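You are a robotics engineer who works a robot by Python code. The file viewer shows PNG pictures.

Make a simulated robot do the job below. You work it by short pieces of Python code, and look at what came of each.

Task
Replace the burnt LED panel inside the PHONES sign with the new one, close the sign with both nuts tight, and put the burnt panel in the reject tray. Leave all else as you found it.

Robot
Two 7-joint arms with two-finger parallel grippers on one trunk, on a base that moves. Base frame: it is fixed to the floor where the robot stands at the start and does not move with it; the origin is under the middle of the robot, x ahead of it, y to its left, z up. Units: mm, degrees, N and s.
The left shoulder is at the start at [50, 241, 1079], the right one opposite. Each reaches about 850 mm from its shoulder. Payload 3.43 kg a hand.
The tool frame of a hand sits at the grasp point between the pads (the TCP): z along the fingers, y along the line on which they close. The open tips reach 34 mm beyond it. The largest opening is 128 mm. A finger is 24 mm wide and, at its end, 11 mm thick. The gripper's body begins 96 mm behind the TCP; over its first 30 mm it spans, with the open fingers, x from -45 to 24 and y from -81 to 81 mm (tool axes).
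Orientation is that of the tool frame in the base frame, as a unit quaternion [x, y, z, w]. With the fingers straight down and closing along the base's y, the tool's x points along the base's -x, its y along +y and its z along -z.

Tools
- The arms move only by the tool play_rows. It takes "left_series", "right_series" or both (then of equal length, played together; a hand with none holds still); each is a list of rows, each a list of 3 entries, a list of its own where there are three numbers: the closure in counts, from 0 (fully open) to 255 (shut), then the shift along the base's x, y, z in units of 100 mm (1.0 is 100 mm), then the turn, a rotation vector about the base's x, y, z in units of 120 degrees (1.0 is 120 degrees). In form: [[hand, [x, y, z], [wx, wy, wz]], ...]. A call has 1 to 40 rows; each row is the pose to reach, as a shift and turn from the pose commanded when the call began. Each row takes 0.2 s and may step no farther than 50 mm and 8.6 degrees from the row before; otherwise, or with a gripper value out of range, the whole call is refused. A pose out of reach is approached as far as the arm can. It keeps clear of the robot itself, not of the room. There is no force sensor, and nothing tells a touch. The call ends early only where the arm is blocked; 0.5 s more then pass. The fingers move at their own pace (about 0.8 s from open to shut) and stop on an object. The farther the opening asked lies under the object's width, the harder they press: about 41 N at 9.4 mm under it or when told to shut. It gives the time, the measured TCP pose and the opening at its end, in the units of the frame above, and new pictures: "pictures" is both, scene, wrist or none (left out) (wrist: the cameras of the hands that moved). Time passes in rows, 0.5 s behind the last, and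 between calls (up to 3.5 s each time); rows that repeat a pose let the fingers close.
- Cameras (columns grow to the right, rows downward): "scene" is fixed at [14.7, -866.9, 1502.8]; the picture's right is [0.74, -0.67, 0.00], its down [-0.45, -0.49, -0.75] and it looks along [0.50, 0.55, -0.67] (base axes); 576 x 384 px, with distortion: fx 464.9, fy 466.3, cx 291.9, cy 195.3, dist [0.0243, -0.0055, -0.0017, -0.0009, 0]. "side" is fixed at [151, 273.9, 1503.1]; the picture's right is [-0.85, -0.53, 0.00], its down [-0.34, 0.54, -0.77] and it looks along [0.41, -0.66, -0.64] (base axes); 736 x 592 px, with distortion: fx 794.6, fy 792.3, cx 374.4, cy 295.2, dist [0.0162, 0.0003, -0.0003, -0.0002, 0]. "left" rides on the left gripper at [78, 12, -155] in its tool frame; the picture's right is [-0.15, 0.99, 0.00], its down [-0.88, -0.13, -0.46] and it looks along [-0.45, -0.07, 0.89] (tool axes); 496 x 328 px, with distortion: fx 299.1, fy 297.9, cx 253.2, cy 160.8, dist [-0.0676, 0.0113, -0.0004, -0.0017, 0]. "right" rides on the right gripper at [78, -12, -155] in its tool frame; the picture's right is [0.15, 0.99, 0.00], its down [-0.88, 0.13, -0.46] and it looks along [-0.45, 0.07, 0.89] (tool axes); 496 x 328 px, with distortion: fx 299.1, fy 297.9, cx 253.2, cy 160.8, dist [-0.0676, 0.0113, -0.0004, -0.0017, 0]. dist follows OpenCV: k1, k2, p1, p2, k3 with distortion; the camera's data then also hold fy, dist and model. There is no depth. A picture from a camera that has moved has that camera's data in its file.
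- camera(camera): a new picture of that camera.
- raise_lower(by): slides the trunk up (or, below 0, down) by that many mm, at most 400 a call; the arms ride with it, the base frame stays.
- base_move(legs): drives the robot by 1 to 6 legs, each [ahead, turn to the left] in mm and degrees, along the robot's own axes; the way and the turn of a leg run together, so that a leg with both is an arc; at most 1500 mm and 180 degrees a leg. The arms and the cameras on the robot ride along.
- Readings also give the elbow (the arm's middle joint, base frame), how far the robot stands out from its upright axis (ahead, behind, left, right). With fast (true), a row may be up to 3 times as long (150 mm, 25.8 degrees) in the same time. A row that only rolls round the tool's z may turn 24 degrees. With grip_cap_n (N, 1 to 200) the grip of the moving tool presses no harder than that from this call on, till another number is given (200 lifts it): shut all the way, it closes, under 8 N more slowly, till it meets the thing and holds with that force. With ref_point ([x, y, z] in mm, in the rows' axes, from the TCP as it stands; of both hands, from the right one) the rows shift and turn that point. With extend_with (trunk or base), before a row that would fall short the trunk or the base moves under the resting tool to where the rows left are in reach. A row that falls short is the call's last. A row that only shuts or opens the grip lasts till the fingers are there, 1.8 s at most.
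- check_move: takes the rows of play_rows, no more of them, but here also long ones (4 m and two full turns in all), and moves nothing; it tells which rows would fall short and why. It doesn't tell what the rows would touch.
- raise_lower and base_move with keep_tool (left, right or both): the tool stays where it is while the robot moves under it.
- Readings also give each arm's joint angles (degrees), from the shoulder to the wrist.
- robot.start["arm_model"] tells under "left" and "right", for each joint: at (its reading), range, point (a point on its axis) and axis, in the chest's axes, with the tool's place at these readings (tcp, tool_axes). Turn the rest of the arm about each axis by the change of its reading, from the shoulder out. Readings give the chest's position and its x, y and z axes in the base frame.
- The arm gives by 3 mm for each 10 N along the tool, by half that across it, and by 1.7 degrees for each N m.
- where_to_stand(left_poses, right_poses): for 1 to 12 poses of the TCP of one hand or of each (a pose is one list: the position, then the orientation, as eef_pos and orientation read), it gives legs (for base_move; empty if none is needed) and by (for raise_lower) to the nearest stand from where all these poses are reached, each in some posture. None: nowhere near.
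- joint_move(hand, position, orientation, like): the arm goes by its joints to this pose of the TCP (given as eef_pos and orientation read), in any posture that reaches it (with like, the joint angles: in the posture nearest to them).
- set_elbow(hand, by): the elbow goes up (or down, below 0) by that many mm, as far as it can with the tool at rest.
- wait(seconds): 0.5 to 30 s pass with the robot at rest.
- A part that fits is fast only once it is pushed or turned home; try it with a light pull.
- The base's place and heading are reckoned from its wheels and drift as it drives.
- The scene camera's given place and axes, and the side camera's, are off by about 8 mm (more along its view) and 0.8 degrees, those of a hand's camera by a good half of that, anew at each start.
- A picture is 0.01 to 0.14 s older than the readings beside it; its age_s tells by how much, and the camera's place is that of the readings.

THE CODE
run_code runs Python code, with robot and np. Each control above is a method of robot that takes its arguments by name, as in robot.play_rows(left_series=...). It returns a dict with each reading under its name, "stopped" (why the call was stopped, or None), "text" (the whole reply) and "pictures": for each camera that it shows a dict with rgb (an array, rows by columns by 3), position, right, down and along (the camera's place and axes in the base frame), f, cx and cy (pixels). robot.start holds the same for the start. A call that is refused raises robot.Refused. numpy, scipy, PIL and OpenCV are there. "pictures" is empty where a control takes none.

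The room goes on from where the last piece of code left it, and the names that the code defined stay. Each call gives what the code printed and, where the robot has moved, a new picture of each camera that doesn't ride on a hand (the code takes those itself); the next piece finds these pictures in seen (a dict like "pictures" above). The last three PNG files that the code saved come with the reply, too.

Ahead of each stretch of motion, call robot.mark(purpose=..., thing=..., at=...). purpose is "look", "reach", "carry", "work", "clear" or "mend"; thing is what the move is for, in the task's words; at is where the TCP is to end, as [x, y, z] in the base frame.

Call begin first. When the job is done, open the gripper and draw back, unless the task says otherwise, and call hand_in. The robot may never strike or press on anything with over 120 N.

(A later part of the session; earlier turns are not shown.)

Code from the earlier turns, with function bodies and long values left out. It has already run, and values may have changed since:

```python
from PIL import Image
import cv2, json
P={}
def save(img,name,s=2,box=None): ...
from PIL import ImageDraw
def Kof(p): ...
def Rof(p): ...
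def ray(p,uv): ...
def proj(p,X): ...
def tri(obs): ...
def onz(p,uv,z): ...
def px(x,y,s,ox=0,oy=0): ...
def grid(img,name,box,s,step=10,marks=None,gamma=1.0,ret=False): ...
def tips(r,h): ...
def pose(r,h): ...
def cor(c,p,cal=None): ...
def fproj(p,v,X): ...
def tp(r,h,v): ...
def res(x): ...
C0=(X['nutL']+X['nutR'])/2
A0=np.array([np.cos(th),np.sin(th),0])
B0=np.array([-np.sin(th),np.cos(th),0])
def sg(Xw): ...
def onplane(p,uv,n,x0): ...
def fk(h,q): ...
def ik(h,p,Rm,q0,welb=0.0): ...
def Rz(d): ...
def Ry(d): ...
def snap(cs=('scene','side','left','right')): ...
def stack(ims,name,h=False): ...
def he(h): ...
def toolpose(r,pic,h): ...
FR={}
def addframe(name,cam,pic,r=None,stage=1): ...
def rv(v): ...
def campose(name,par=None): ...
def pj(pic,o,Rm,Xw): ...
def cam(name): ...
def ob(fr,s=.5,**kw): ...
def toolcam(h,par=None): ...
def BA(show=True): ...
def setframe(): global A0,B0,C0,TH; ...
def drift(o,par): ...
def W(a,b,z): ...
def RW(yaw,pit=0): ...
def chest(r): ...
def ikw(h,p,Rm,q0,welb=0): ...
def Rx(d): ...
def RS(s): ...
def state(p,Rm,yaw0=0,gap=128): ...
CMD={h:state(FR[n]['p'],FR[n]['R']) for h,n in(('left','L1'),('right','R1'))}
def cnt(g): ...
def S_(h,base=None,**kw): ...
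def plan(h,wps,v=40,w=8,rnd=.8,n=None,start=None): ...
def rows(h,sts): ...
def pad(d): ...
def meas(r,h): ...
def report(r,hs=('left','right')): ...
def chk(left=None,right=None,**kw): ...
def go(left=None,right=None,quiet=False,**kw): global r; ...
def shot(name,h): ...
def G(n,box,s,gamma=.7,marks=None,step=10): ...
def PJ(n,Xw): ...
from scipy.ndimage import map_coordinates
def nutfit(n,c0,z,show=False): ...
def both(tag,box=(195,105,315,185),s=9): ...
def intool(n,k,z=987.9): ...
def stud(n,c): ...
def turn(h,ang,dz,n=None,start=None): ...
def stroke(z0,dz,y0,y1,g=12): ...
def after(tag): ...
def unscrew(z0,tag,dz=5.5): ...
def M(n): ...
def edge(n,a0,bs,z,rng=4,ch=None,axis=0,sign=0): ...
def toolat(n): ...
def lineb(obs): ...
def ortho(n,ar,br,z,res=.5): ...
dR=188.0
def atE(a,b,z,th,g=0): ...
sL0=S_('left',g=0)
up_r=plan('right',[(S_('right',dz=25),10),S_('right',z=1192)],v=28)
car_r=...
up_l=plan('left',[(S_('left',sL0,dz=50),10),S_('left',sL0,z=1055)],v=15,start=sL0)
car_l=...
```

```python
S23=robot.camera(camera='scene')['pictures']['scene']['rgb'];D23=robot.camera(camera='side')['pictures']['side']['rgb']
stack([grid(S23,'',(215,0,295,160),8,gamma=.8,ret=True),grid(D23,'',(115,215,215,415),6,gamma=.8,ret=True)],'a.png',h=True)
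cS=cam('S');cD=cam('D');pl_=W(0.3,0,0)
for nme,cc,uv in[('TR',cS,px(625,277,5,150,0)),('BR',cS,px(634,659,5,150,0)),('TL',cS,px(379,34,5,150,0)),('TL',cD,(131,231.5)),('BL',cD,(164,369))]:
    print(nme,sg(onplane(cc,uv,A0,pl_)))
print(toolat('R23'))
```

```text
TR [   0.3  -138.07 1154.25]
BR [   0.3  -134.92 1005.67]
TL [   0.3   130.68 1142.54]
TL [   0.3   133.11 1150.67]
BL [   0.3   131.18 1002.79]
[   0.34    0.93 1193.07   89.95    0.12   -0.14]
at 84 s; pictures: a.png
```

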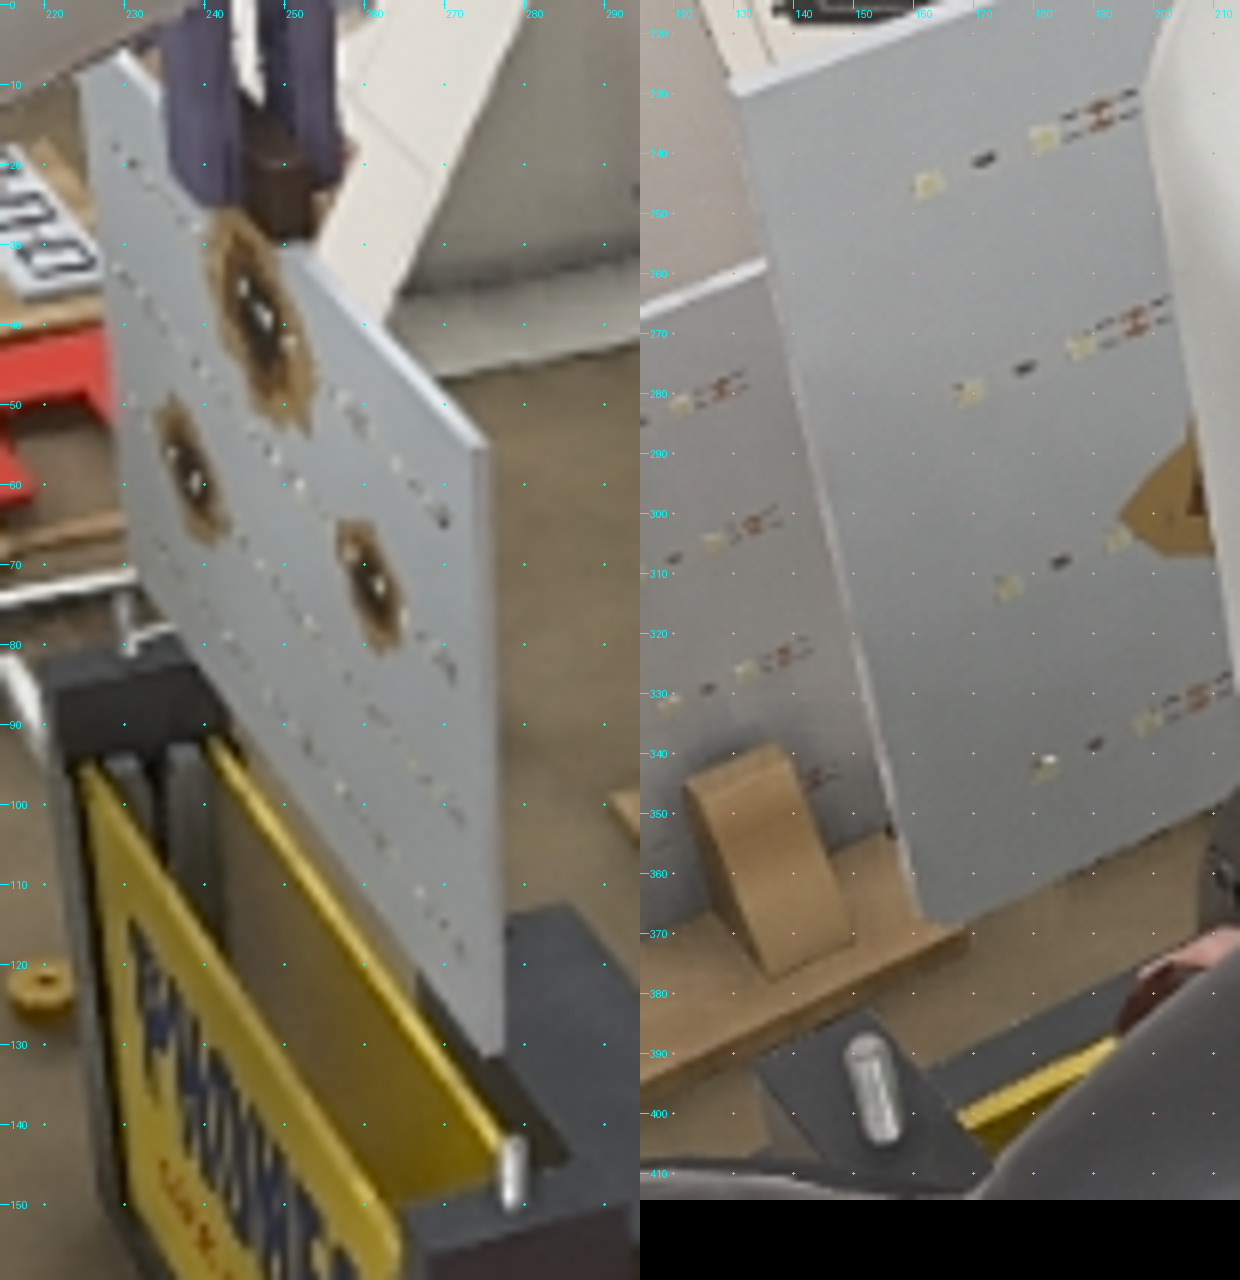

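```python
def toolpt(h,uv,z):
    o,Rm=toolcam(h);q=dict(P[h]);q['position']=o;q['right'],q['down'],q['along']=Rm.T;return onz(q,uv,z)
for z in(19,21,23): print(z,toolpt('left',(251,110),z),toolpt('left',(260.3,178),z),'| old',toolpt('right',(263,116.3),z),toolpt('right',(252.5,185.3),z))
dR=189.5
car_r=plan('right',[S_('right',a=55,b=-130,z=1192),atE(125,-376,880,8),atE(156,-376,803,25),(atE(156,-376,784.6,32),7),atE(156,-376,784.6,38.5),atE(156,-376,784.8,45)],v=38,w=6)
SL=np.array([-0.2,-0.6])
pl=plan('left',[(S_('left',dz=50),12),S_('left',z=1055),S_('left',a=150,b=150,z=1140),S_('left',a=60,b=50,z=1192),S_('left',a=SL[0],b=SL[1],z=1192,yaw=90.3),(S_('left',a=SL[0],b=SL[1],z=1168,yaw=90.3),12)],v=28)
print(len(car_r),len(pl));chk(left=pl,right=car_r)
for s in pl: print(np.round(s[:4]),end=' ')
```

```text
19 [25.44  0.82 19.  ] [-23.31   0.28  19.  ] | old [25.66 -0.95 19.  ] [-21.98   0.14  19.  ]
21 [24.82  0.72 21.  ] [-24.48   0.17  21.  ] | old [25.01 -0.77 21.  ] [-23.2    0.33  21.  ]
23 [24.19  0.62 23.  ] [-25.65   0.07  23.  ] | old [24.36 -0.6  23.  ] [-24.42   0.52  23.  ]
23 22
every row is in reach
[260. 182. 978.  90.] [260. 182. 989.  90.] [ 260.  182. 1001.   90.] [ 260.  182. 1013.   90.] [ 260.  182. 1028.   90.] [ 257.  181. 1051.   90.] [ 241.  176. 1070.   90.] [ 219.  170. 1087.   90.] [ 197.  164. 1103.   90.] [ 176.  157. 1120.   90.] [ 155.  150. 1136.   90.] [ 136.  135. 1148.   90.] [ 119.  115. 1158.   90.] [ 101.   96. 1168.   90.] [  84.   77. 1178.   90.] [  66.   57. 1188.   90.] [  47.   39. 1192.   90.] [  25.   21. 1192.   90.] [   6.    5. 1191.   90.] [  -0.   -1. 1182.   90.] [  -0.   -1. 1172.   90.] [  -0.   -1. 1168.   90.]
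at 84 s; pictures: scene, side
```

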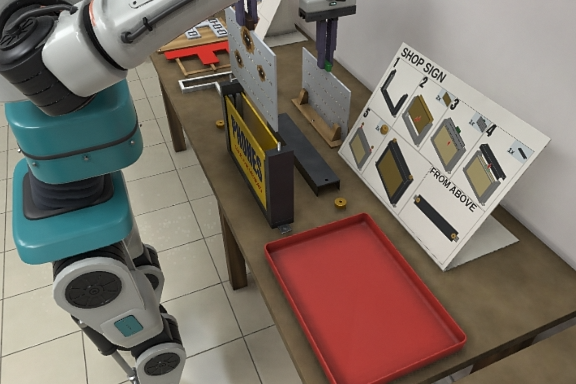

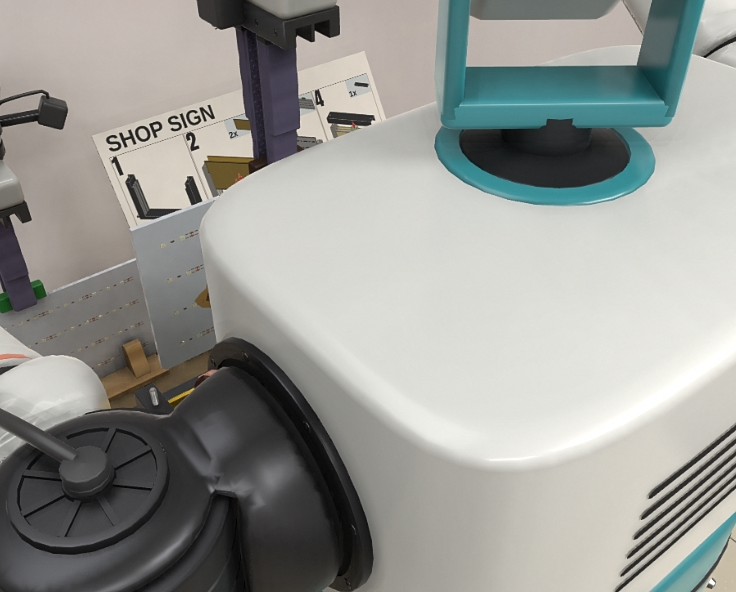

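```python
robot.mark(purpose='carry',thing='burnt LED panel to the reject tray, new LED panel to the sign',at=W(*car_r[-1][:3]).tolist())
go(left=pl,right=car_r)
shot('L24','left');shot('R24','right')
S24=robot.camera(camera='scene')['pictures']['scene']['rgb'];D24=robot.camera(camera='side')['pictures']['side']['rgb']
stack([G('L24',(0,0,496,250),3),G('R24',(0,0,496,250),3)],'b.png')
save(S24,'a.png',3)
grid(D24,'c.png',(115,240,215,420),7,gamma=.8)
```

```text
t 89.3 stopped None chest z 1230.5
left cmd [  -0.2   -0.6 1168.    90.3    0.     0.     0. ] err [ 0.44  0.5   1.3  -0.35 -0.09 -0.07] gap 11.5 
   q [114.4, 8.3, -84.7, 92.6, -65.3, 97.0, -3.3] elbow [ -36.  297. 1357.]
right cmd [  22.  -376.   918.8   90.2  -45.     0.     0. ] err [-0.32 -0.36 -0.4   0.04  0.27  0.18] gap 11.2 
   q [81.6, 103.3, -117.9, 133.8, 17.0, -34.3, -20.6] elbow [-368. -517. 1230.]
at 89 s; pictures: scene, side, b.png, a.png, c.png
```

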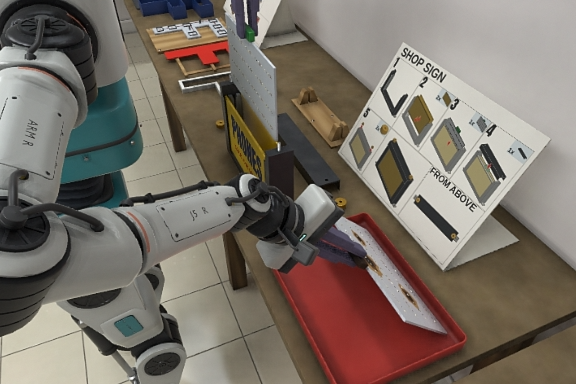

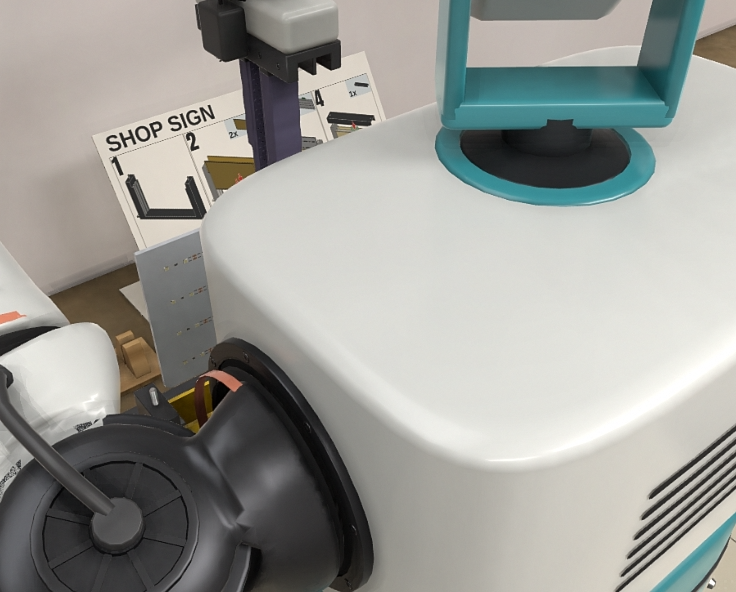

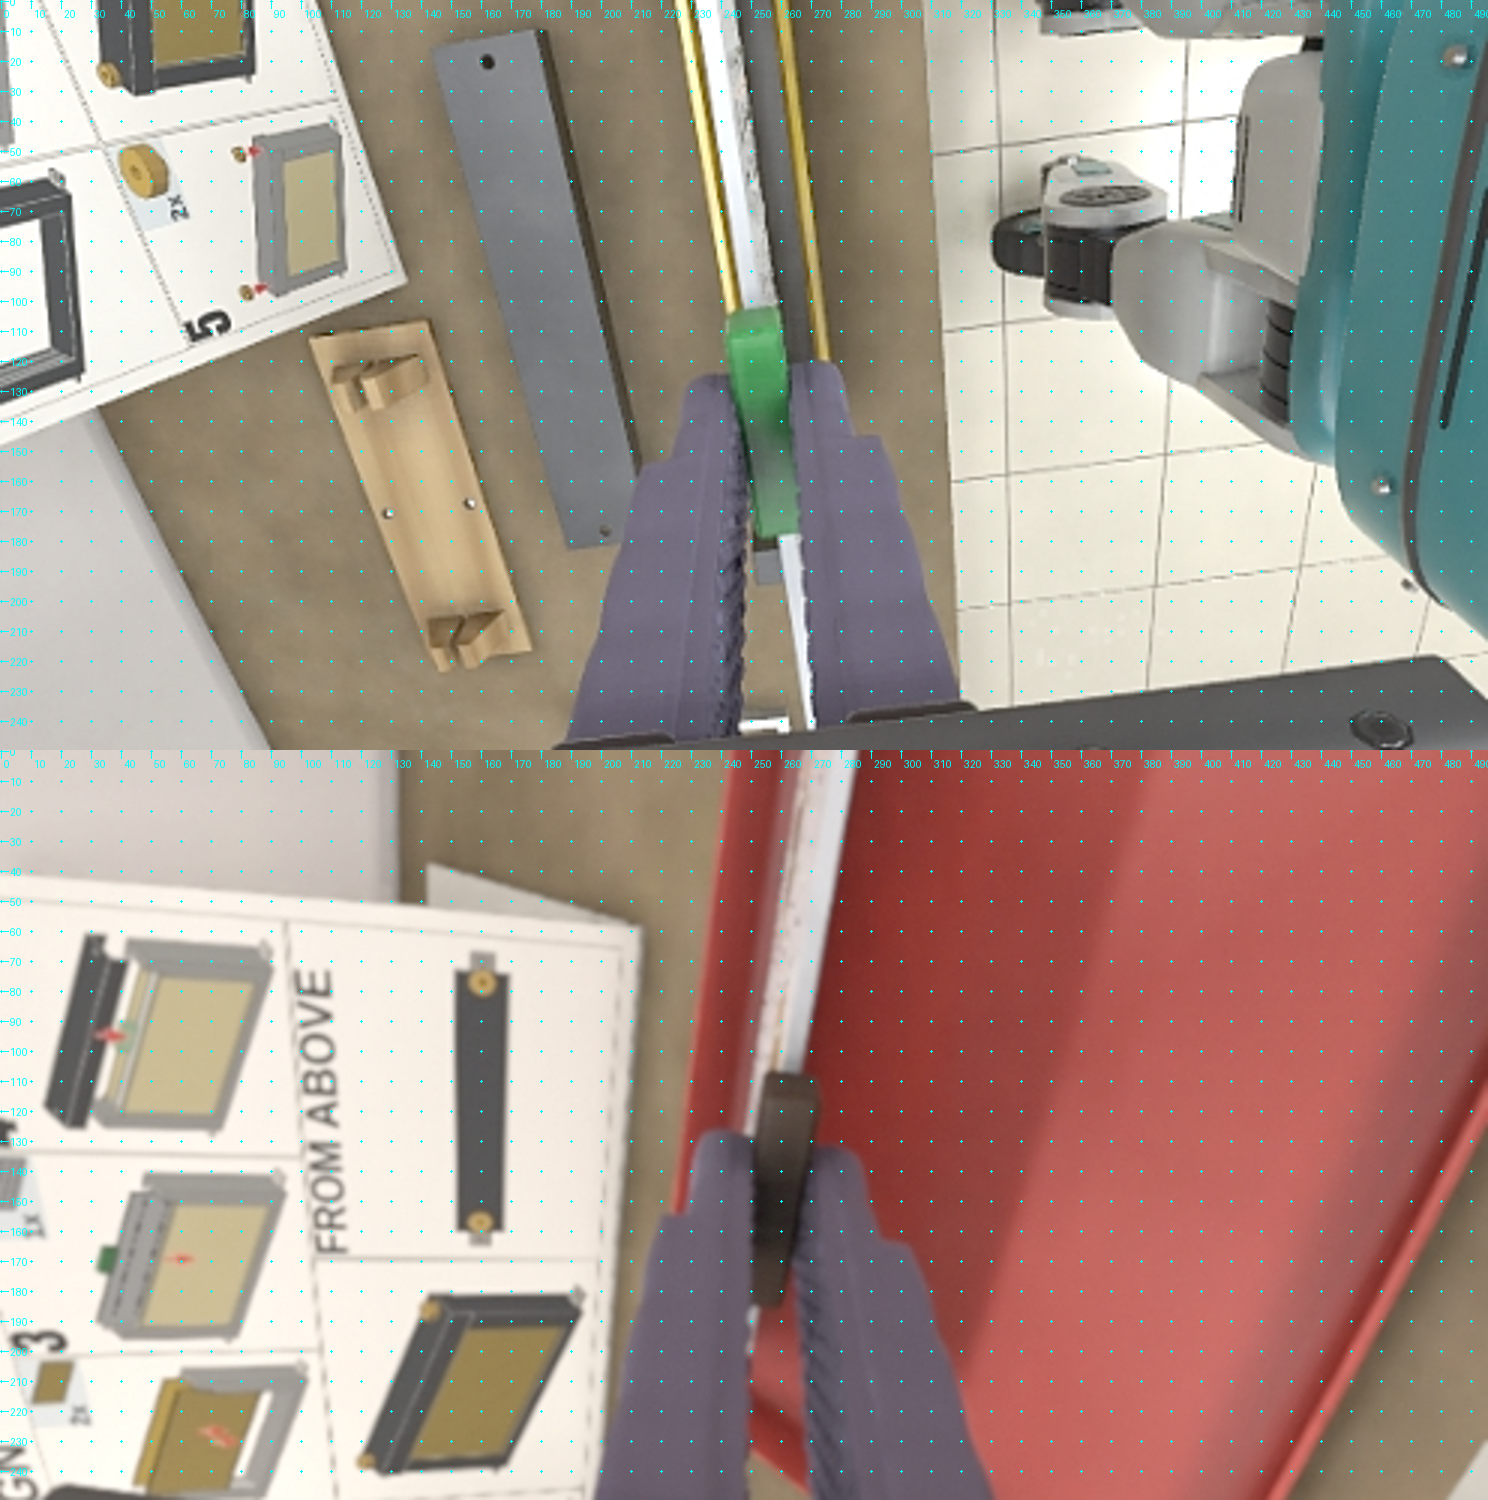

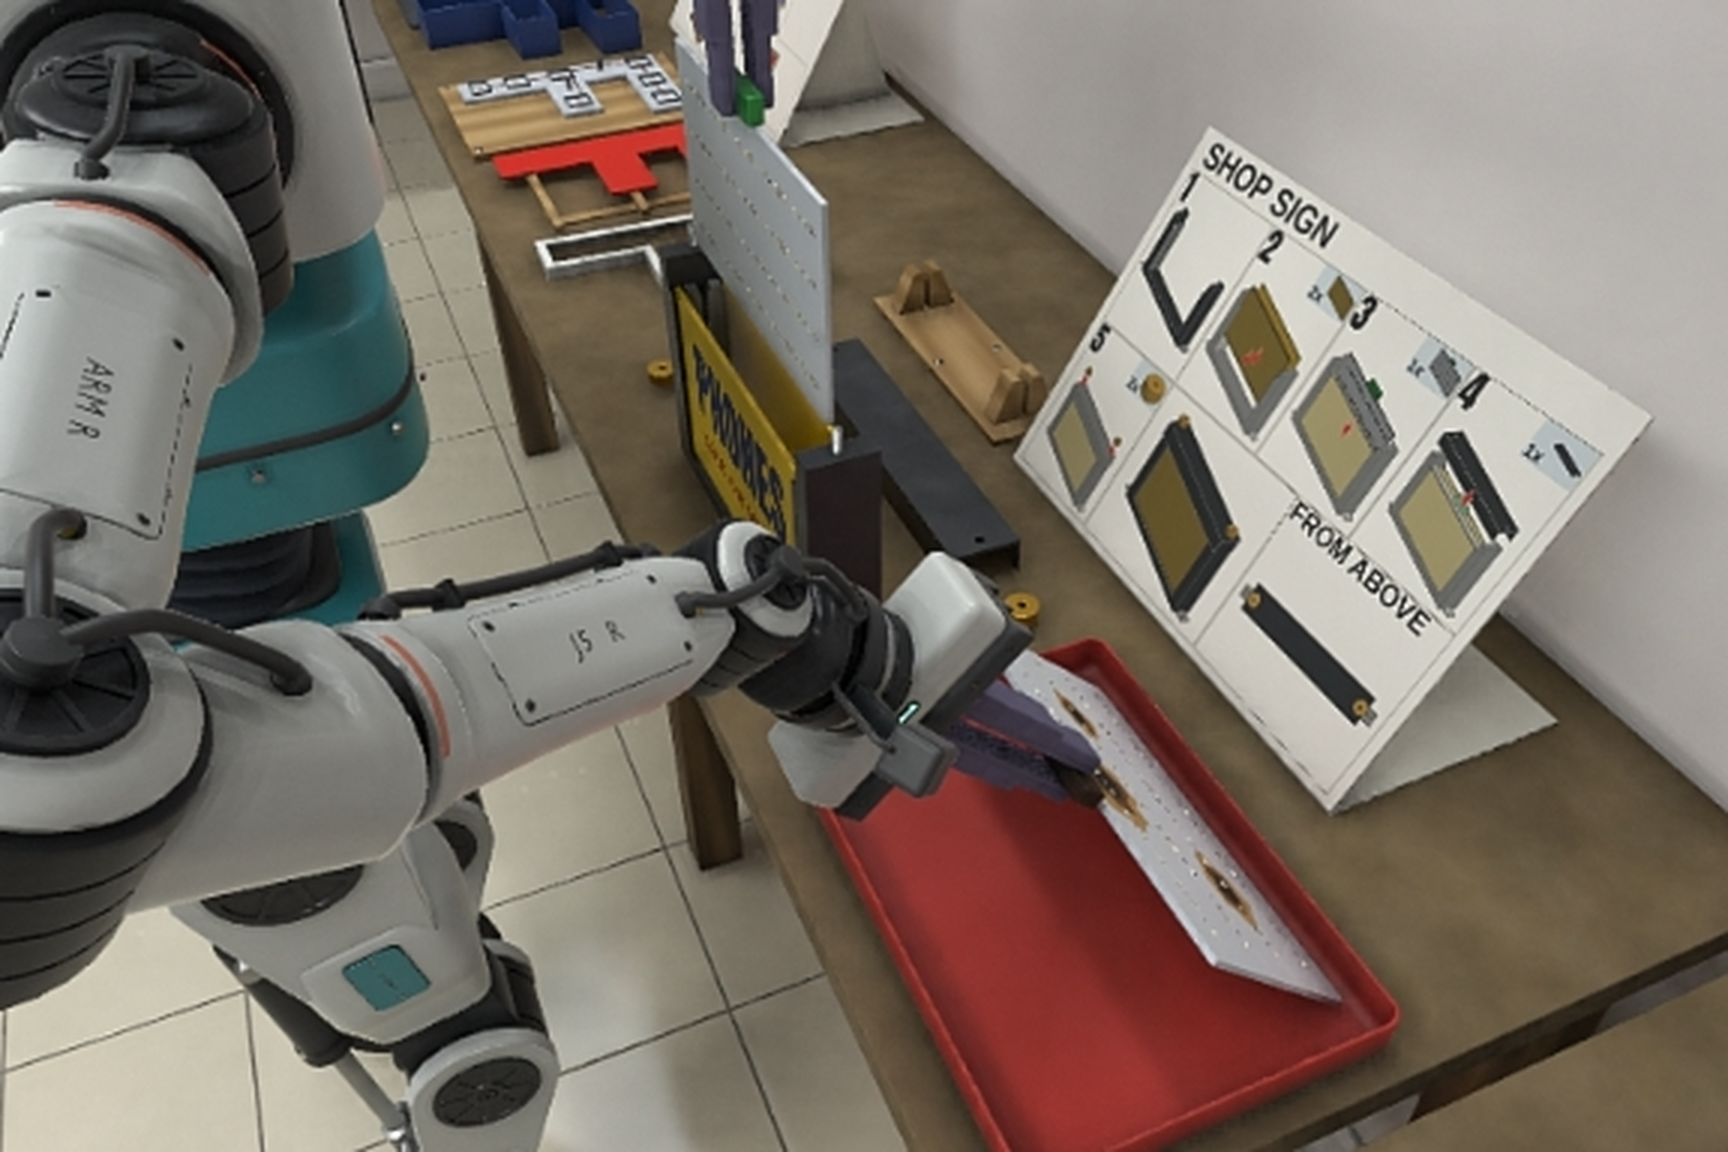

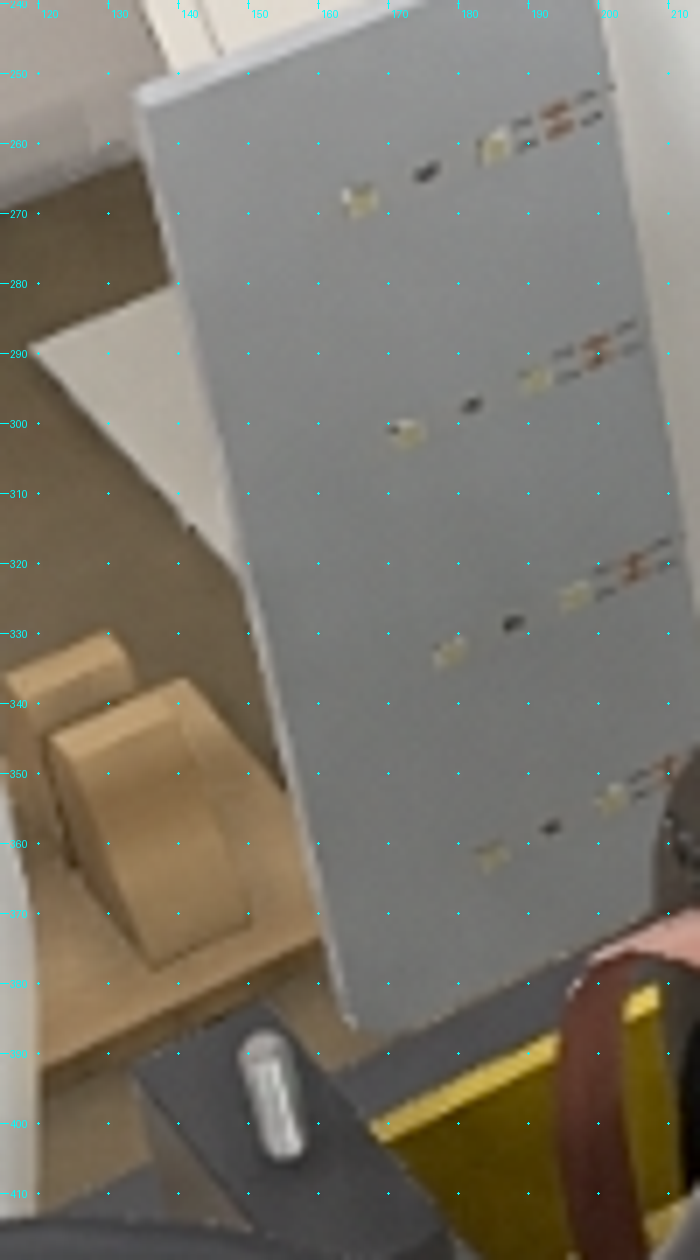

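```python
def prof(n,z,bs,ar=(-26,26)):
    img=FR[n]['pic']['rgb'].astype(float);xs=np.arange(*ar,.1)
    out=0
    for b in bs:
        uv=PJ(n,[W(x,b,z) for x in xs]);out=out+np.array([map_coordinates(img[...,c],[uv[:,1],uv[:,0]],order=3,prefilter=False) for c in range(3)])
    return xs,out/len(bs)
def edges(n,z,bs,ar=(-26,26),thr=1.2):
    xs,v=prof(n,z,bs,ar);g=np.linalg.norm(np.gradient(v,axis=1),axis=0)
    i=[k for k in range(1,len(g)-1) if g[k]>g[k-1] and g[k]>=g[k+1] and g[k]>thr];return [(round(xs[k],1),round(float(np.gradient(v.sum(0))[k]),1)) for k in i]
for bs in(np.arange(-85,-60,2),np.arange(-45,-15,2)):
    print('z946',edges('L24',946,bs));print('z980',edges('L24',980,bs));print('z1129',edges('L24',1129,bs-0,(-8,8)))
print(toolat('L24'))
print('old faces',edges('R20',946,np.arange(-80,-40,2)),edges('R20',946,np.arange(70,120,2)))
for nme,cc,uv in[('TL old',cD,(129.8,230.3)),('TL new',cD,(133.8,253.7)),('BL old',cD,(161.3,366.5)),('BL new',cD,(164.7,385.7))]:
    print(nme,sg(onplane(cc,uv,A0,W(-1,0,0))))
stack([grid(S23,'',(262,40,292,160),10,gamma=.8,ret=True),grid(S24,'',(262,40,292,160),10,gamma=.8,ret=True),grid(S23,'',(215,0,250,110),10,gamma=.8,ret=True),grid(S24,'',(215,0,250,110),10,gamma=.8,ret=True)],'a.png',h=True)
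stack([G('L24',(215,0,290,125),10)],'b.png')
```

```text
z946 [(np.float64(-20.7), 12.6), (np.float64(-16.7), -11.3), (np.float64(-14.6), 2.5), (np.float64(-3.3), -3.0), (np.float64(-1.0), 22.8), (np.float64(5.6), 10.8), (np.float64(13.5), -27.3), (np.float64(17.1), 25.0), (np.float64(21.0), -23.5)]
z980 [(np.float64(-19.7), 14.0), (np.float64(-16.0), -12.5), (np.float64(-14.1), 2.9), (np.float64(-3.8), -3.3), (np.float64(-1.7), 25.2), (np.float64(4.3), 11.6), (np.float64(11.5), -30.1), (np.float64(14.8), 27.7), (np.float64(18.3), -25.7), (np.float64(20.4), 1.8)]
z1129 [(np.float64(-7.6), -2.9), (np.float64(-6.1), -5.1), (np.float64(-4.9), 39.4), (np.float64(-3.3), 2.2), (np.float64(-1.5), 19.9), (np.float64(2.6), -53.4), (np.float64(4.5), 46.0), (np.float64(6.5), -46.2), (np.float64(7.6), 3.0)]
z946 [(np.float64(-22.7), -1.5), (np.float64(-20.7), 15.1), (np.float64(-16.8), -9.9), (np.float64(-14.5), 2.3), (np.float64(-3.4), -2.4), (np.float64(-0.8), 18.5), (np.float64(2.6), -3.2), (np.float64(5.7), 11.8), (np.float64(13.5), -27.4), (np.float64(17.1), 21.8), (np.float64(20.8), -20.1)]
z980 [(np.float64(-21.5), -1.4), (np.float64(-19.7), 16.6), (np.float64(-16.1), -10.9), (np.float64(-14.1), 1.7), (np.float64(-3.9), -2.7), (np.float64(-1.7), 20.0), (np.float64(1.6), -2.9), (np.float64(4.4), 12.5), (np.float64(11.4), -28.8), (np.float64(14.7), 24.6), (np.float64(18.2), -21.4)]
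z1129 [(np.float64(-6.5), -3.2), (np.float64(-5.0), 30.3), (np.float64(-1.5), 7.5), (np.float64(2.6), -30.8), (np.float64(4.4), 30.0), (np.float64(6.4), -29.5), (np.float64(7.6), 1.1)]
[   0.66    0.87 1168.99   89.94   -0.06   -0.09]
old faces [(np.float64(-21.4), 11.4), (np.float64(-17.1), -11.4), (np.float64(-5.0), -4.5), (np.float64(-2.7), 24.1), (np.float64(1.7), -16.5), (np.float64(6.7), -7.7), (np.float64(16.2), 18.5), (np.float64(20.6), -18.4)] [(np.float64(-21.8), 8.5), (np.float64(-17.6), -9.7), (np.float64(-3.2), 16.2), (np.float64(1.5), -11.9), (np.float64(12.6), 4.2)]
TL old [  -1.    134.25 1152.96]
TL new [  -1.    135.23 1131.35]
BL old [  -1.    133.49 1008.23]
BL new [ -1.   134.26 984.8 ]
at 89 s; pictures: a.png, b.png
```

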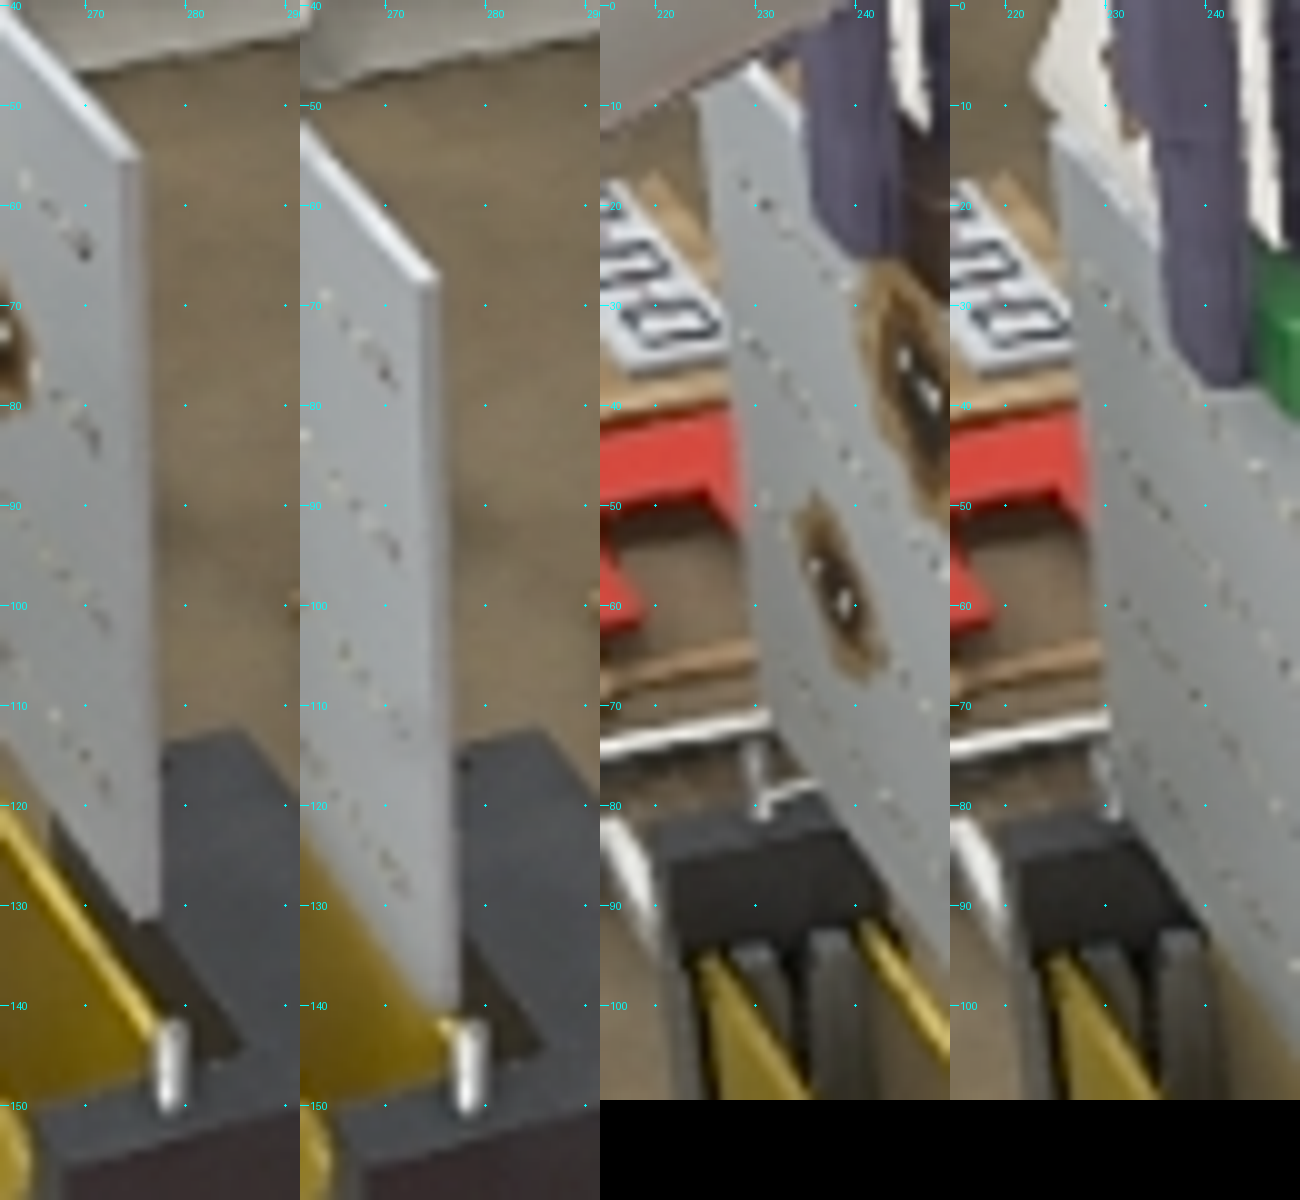

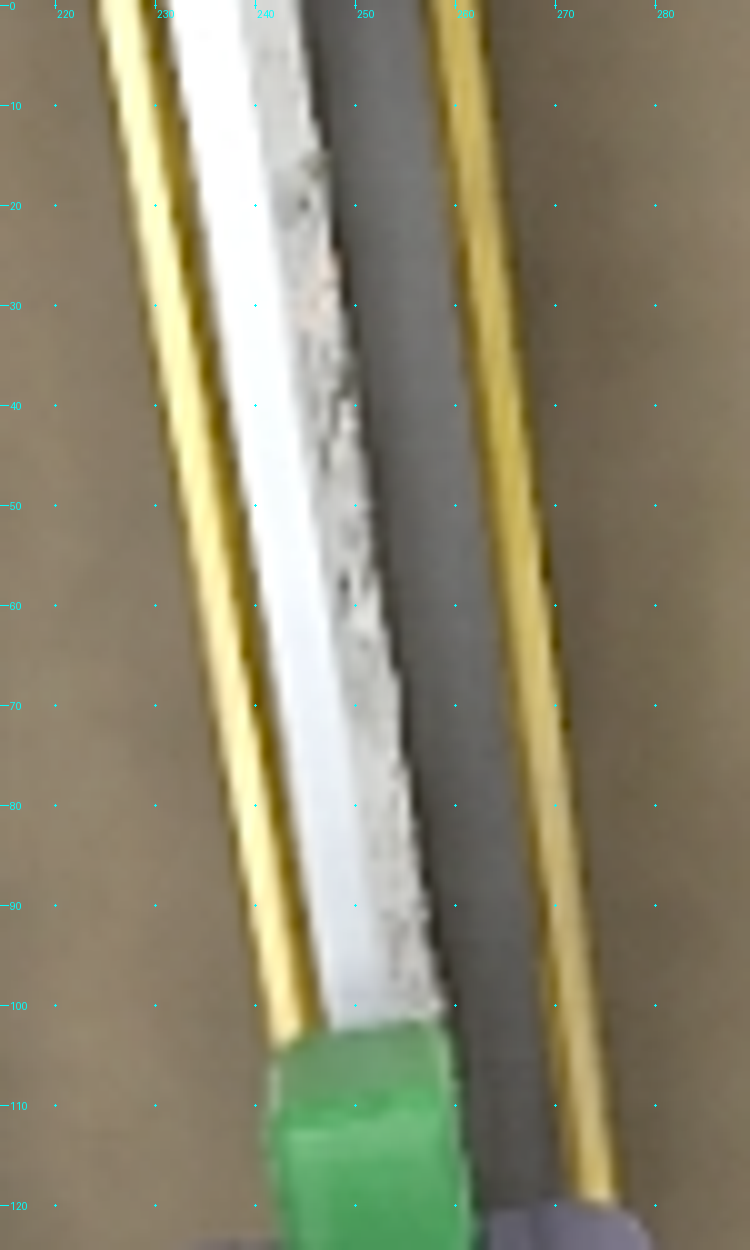

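```python
Ea,Ez=157.,784.8
def lower(phi,s,th,g):
    f=np.radians(phi);t=np.radians(th)
    T=np.array([Ea,Ez])+167.5*np.array([-np.cos(f),np.sin(f)])-6*np.array([np.sin(f),np.cos(f)])
    zt=np.array([np.sin(t),-np.cos(t)]);nt=np.array([np.cos(t),np.sin(t)])
    Q=T+s*zt;p=Q-34*zt+g/2*nt
    return np.array([p[0],-376,p[1],90.2,-th,0,g]),Q,T
def fromQ(Qa,Qz,th,g):
    t=np.radians(th);p=np.array([Qa,Qz])-34*np.array([np.sin(t),-np.cos(t)])+g/2*np.array([np.cos(t),np.sin(t)]);return np.array([p[0],-376,p[1],90.2,-th,0,g])
wp=[]
for phi,s,th,g in[(37,14,45,28),(30,15,44.5,36),(22,16,43.5,42),(15,16,42.5,42),(9,16,41.5,42)]:
    s_,Q,T=lower(phi,s,th,g);wp.append((s_,14));print(s_,Q,T)
wp.append((fromQ(-15,794.5,41,42),6));print(wp[-1])
pr=np.vstack([S_('right',g=22),plan('right',wp,start=S_('right',g=22))])
SL=np.array([-0.4,-1.3])
pl=plan('left',[(S_('left',a=SL[0],b=SL[1],z=1162),5),(S_('left',a=SL[0],b=SL[1],z=1118),6)])
pl=np.vstack([[CMD['left']],pl]);print(len(pl),len(pr));chk(left=pl,right=pr)
```

```text
[  15.38 -376.    904.85   90.2   -45.      0.     28.  ] [ 29.52 870.91] [ 19.62 880.81]
[   8.46 -376.    889.52   90.2   -44.5     0.     36.  ] [ 19.45 852.66] [  8.94 863.35]
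[   2.29 -376.    869.5    90.2   -43.5     0.     42.  ] [ 10.46 830.38] [ -0.55 841.98]
[  -3.02 -376.    849.82   90.2   -42.5     0.     42.  ] [  4.46 810.56] [ -6.35 822.36]
[  -5.58 -376.    832.47   90.2   -41.5     0.     42.  ] [  1.23 793.09] [ -9.38 805.08]
(array([ -21.46, -376.  ,  833.94,   90.2 ,  -41.  ,    0.  ,   42.  ]), 6)
12 12
every row is in reach
at 89 s; pictures: scene, side
```

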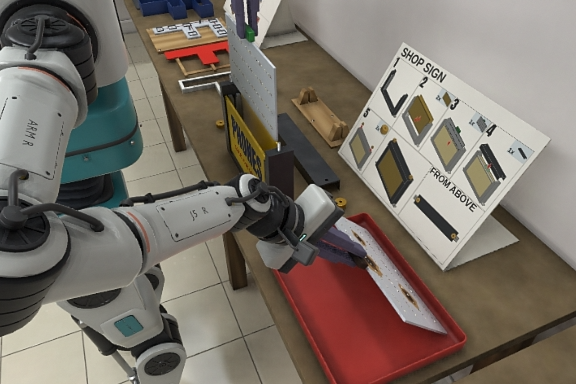

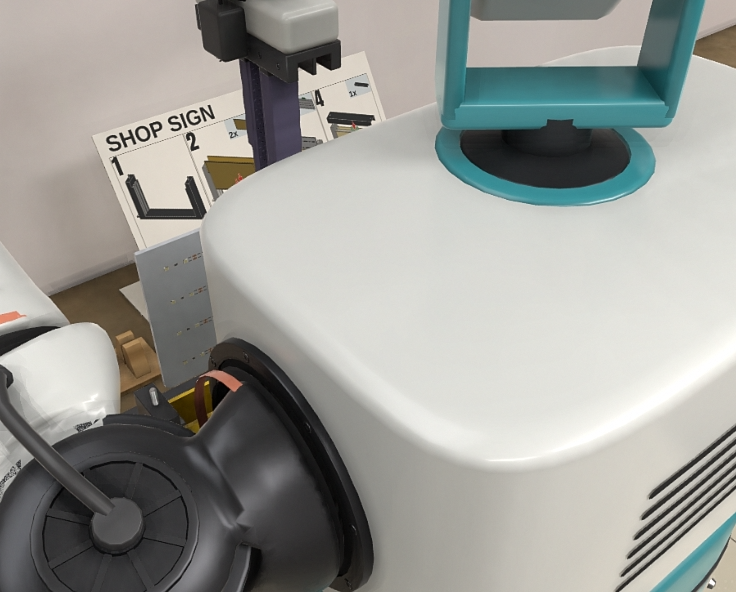

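```python
robot.mark(purpose='carry',thing='burnt LED panel (lay flat in the reject tray), new LED panel (into the slot)',at=W(*pr[-1][:3]).tolist())
go(left=pl,right=pr)
shot('L25','left');shot('R25','right')
S25=robot.camera(camera='scene')['pictures']['scene']['rgb'];D25=robot.camera(camera='side')['pictures']['side']['rgb']
stack([G('L25',(0,0,496,250),3),G('R25',(0,0,496,250),3)],'b.png')
save(S25,'a.png',3)
stack([grid(D25,'',(115,270,215,430),7,gamma=.8,ret=True),grid(S25,'',(212,30,292,160),8,gamma=.8,ret=True)],'c.png',h=True)
print(toolat('L25'))
```

```text
t 93.4 stopped None chest z 1232.6
left cmd [  -0.4   -1.3 1118.    90.3    0.     0.     0. ] err [ 1.35 16.56 16.1   0.06 -0.16  1.84] gap 11.5 
   q [111.3, 9.2, -87.8, 96.3, -68.6, 95.2, -1.7] elbow [ -28.  304. 1346.]
right cmd [ -21.46 -376.    833.94   90.2   -41.      0.     42.  ] err [-0.72 -0.82  0.16  0.12 -0.21 -0.5 ] gap 42.1 
   q [77.2, 95.6, -133.0, 126.2, -12.5, -32.4, 6.5] elbow [-331. -520. 1221.]
[   0.49   15.71 1133.53   90.44   -0.18    1.73]
at 93 s; pictures: scene, side, b.png, a.png, c.png
```

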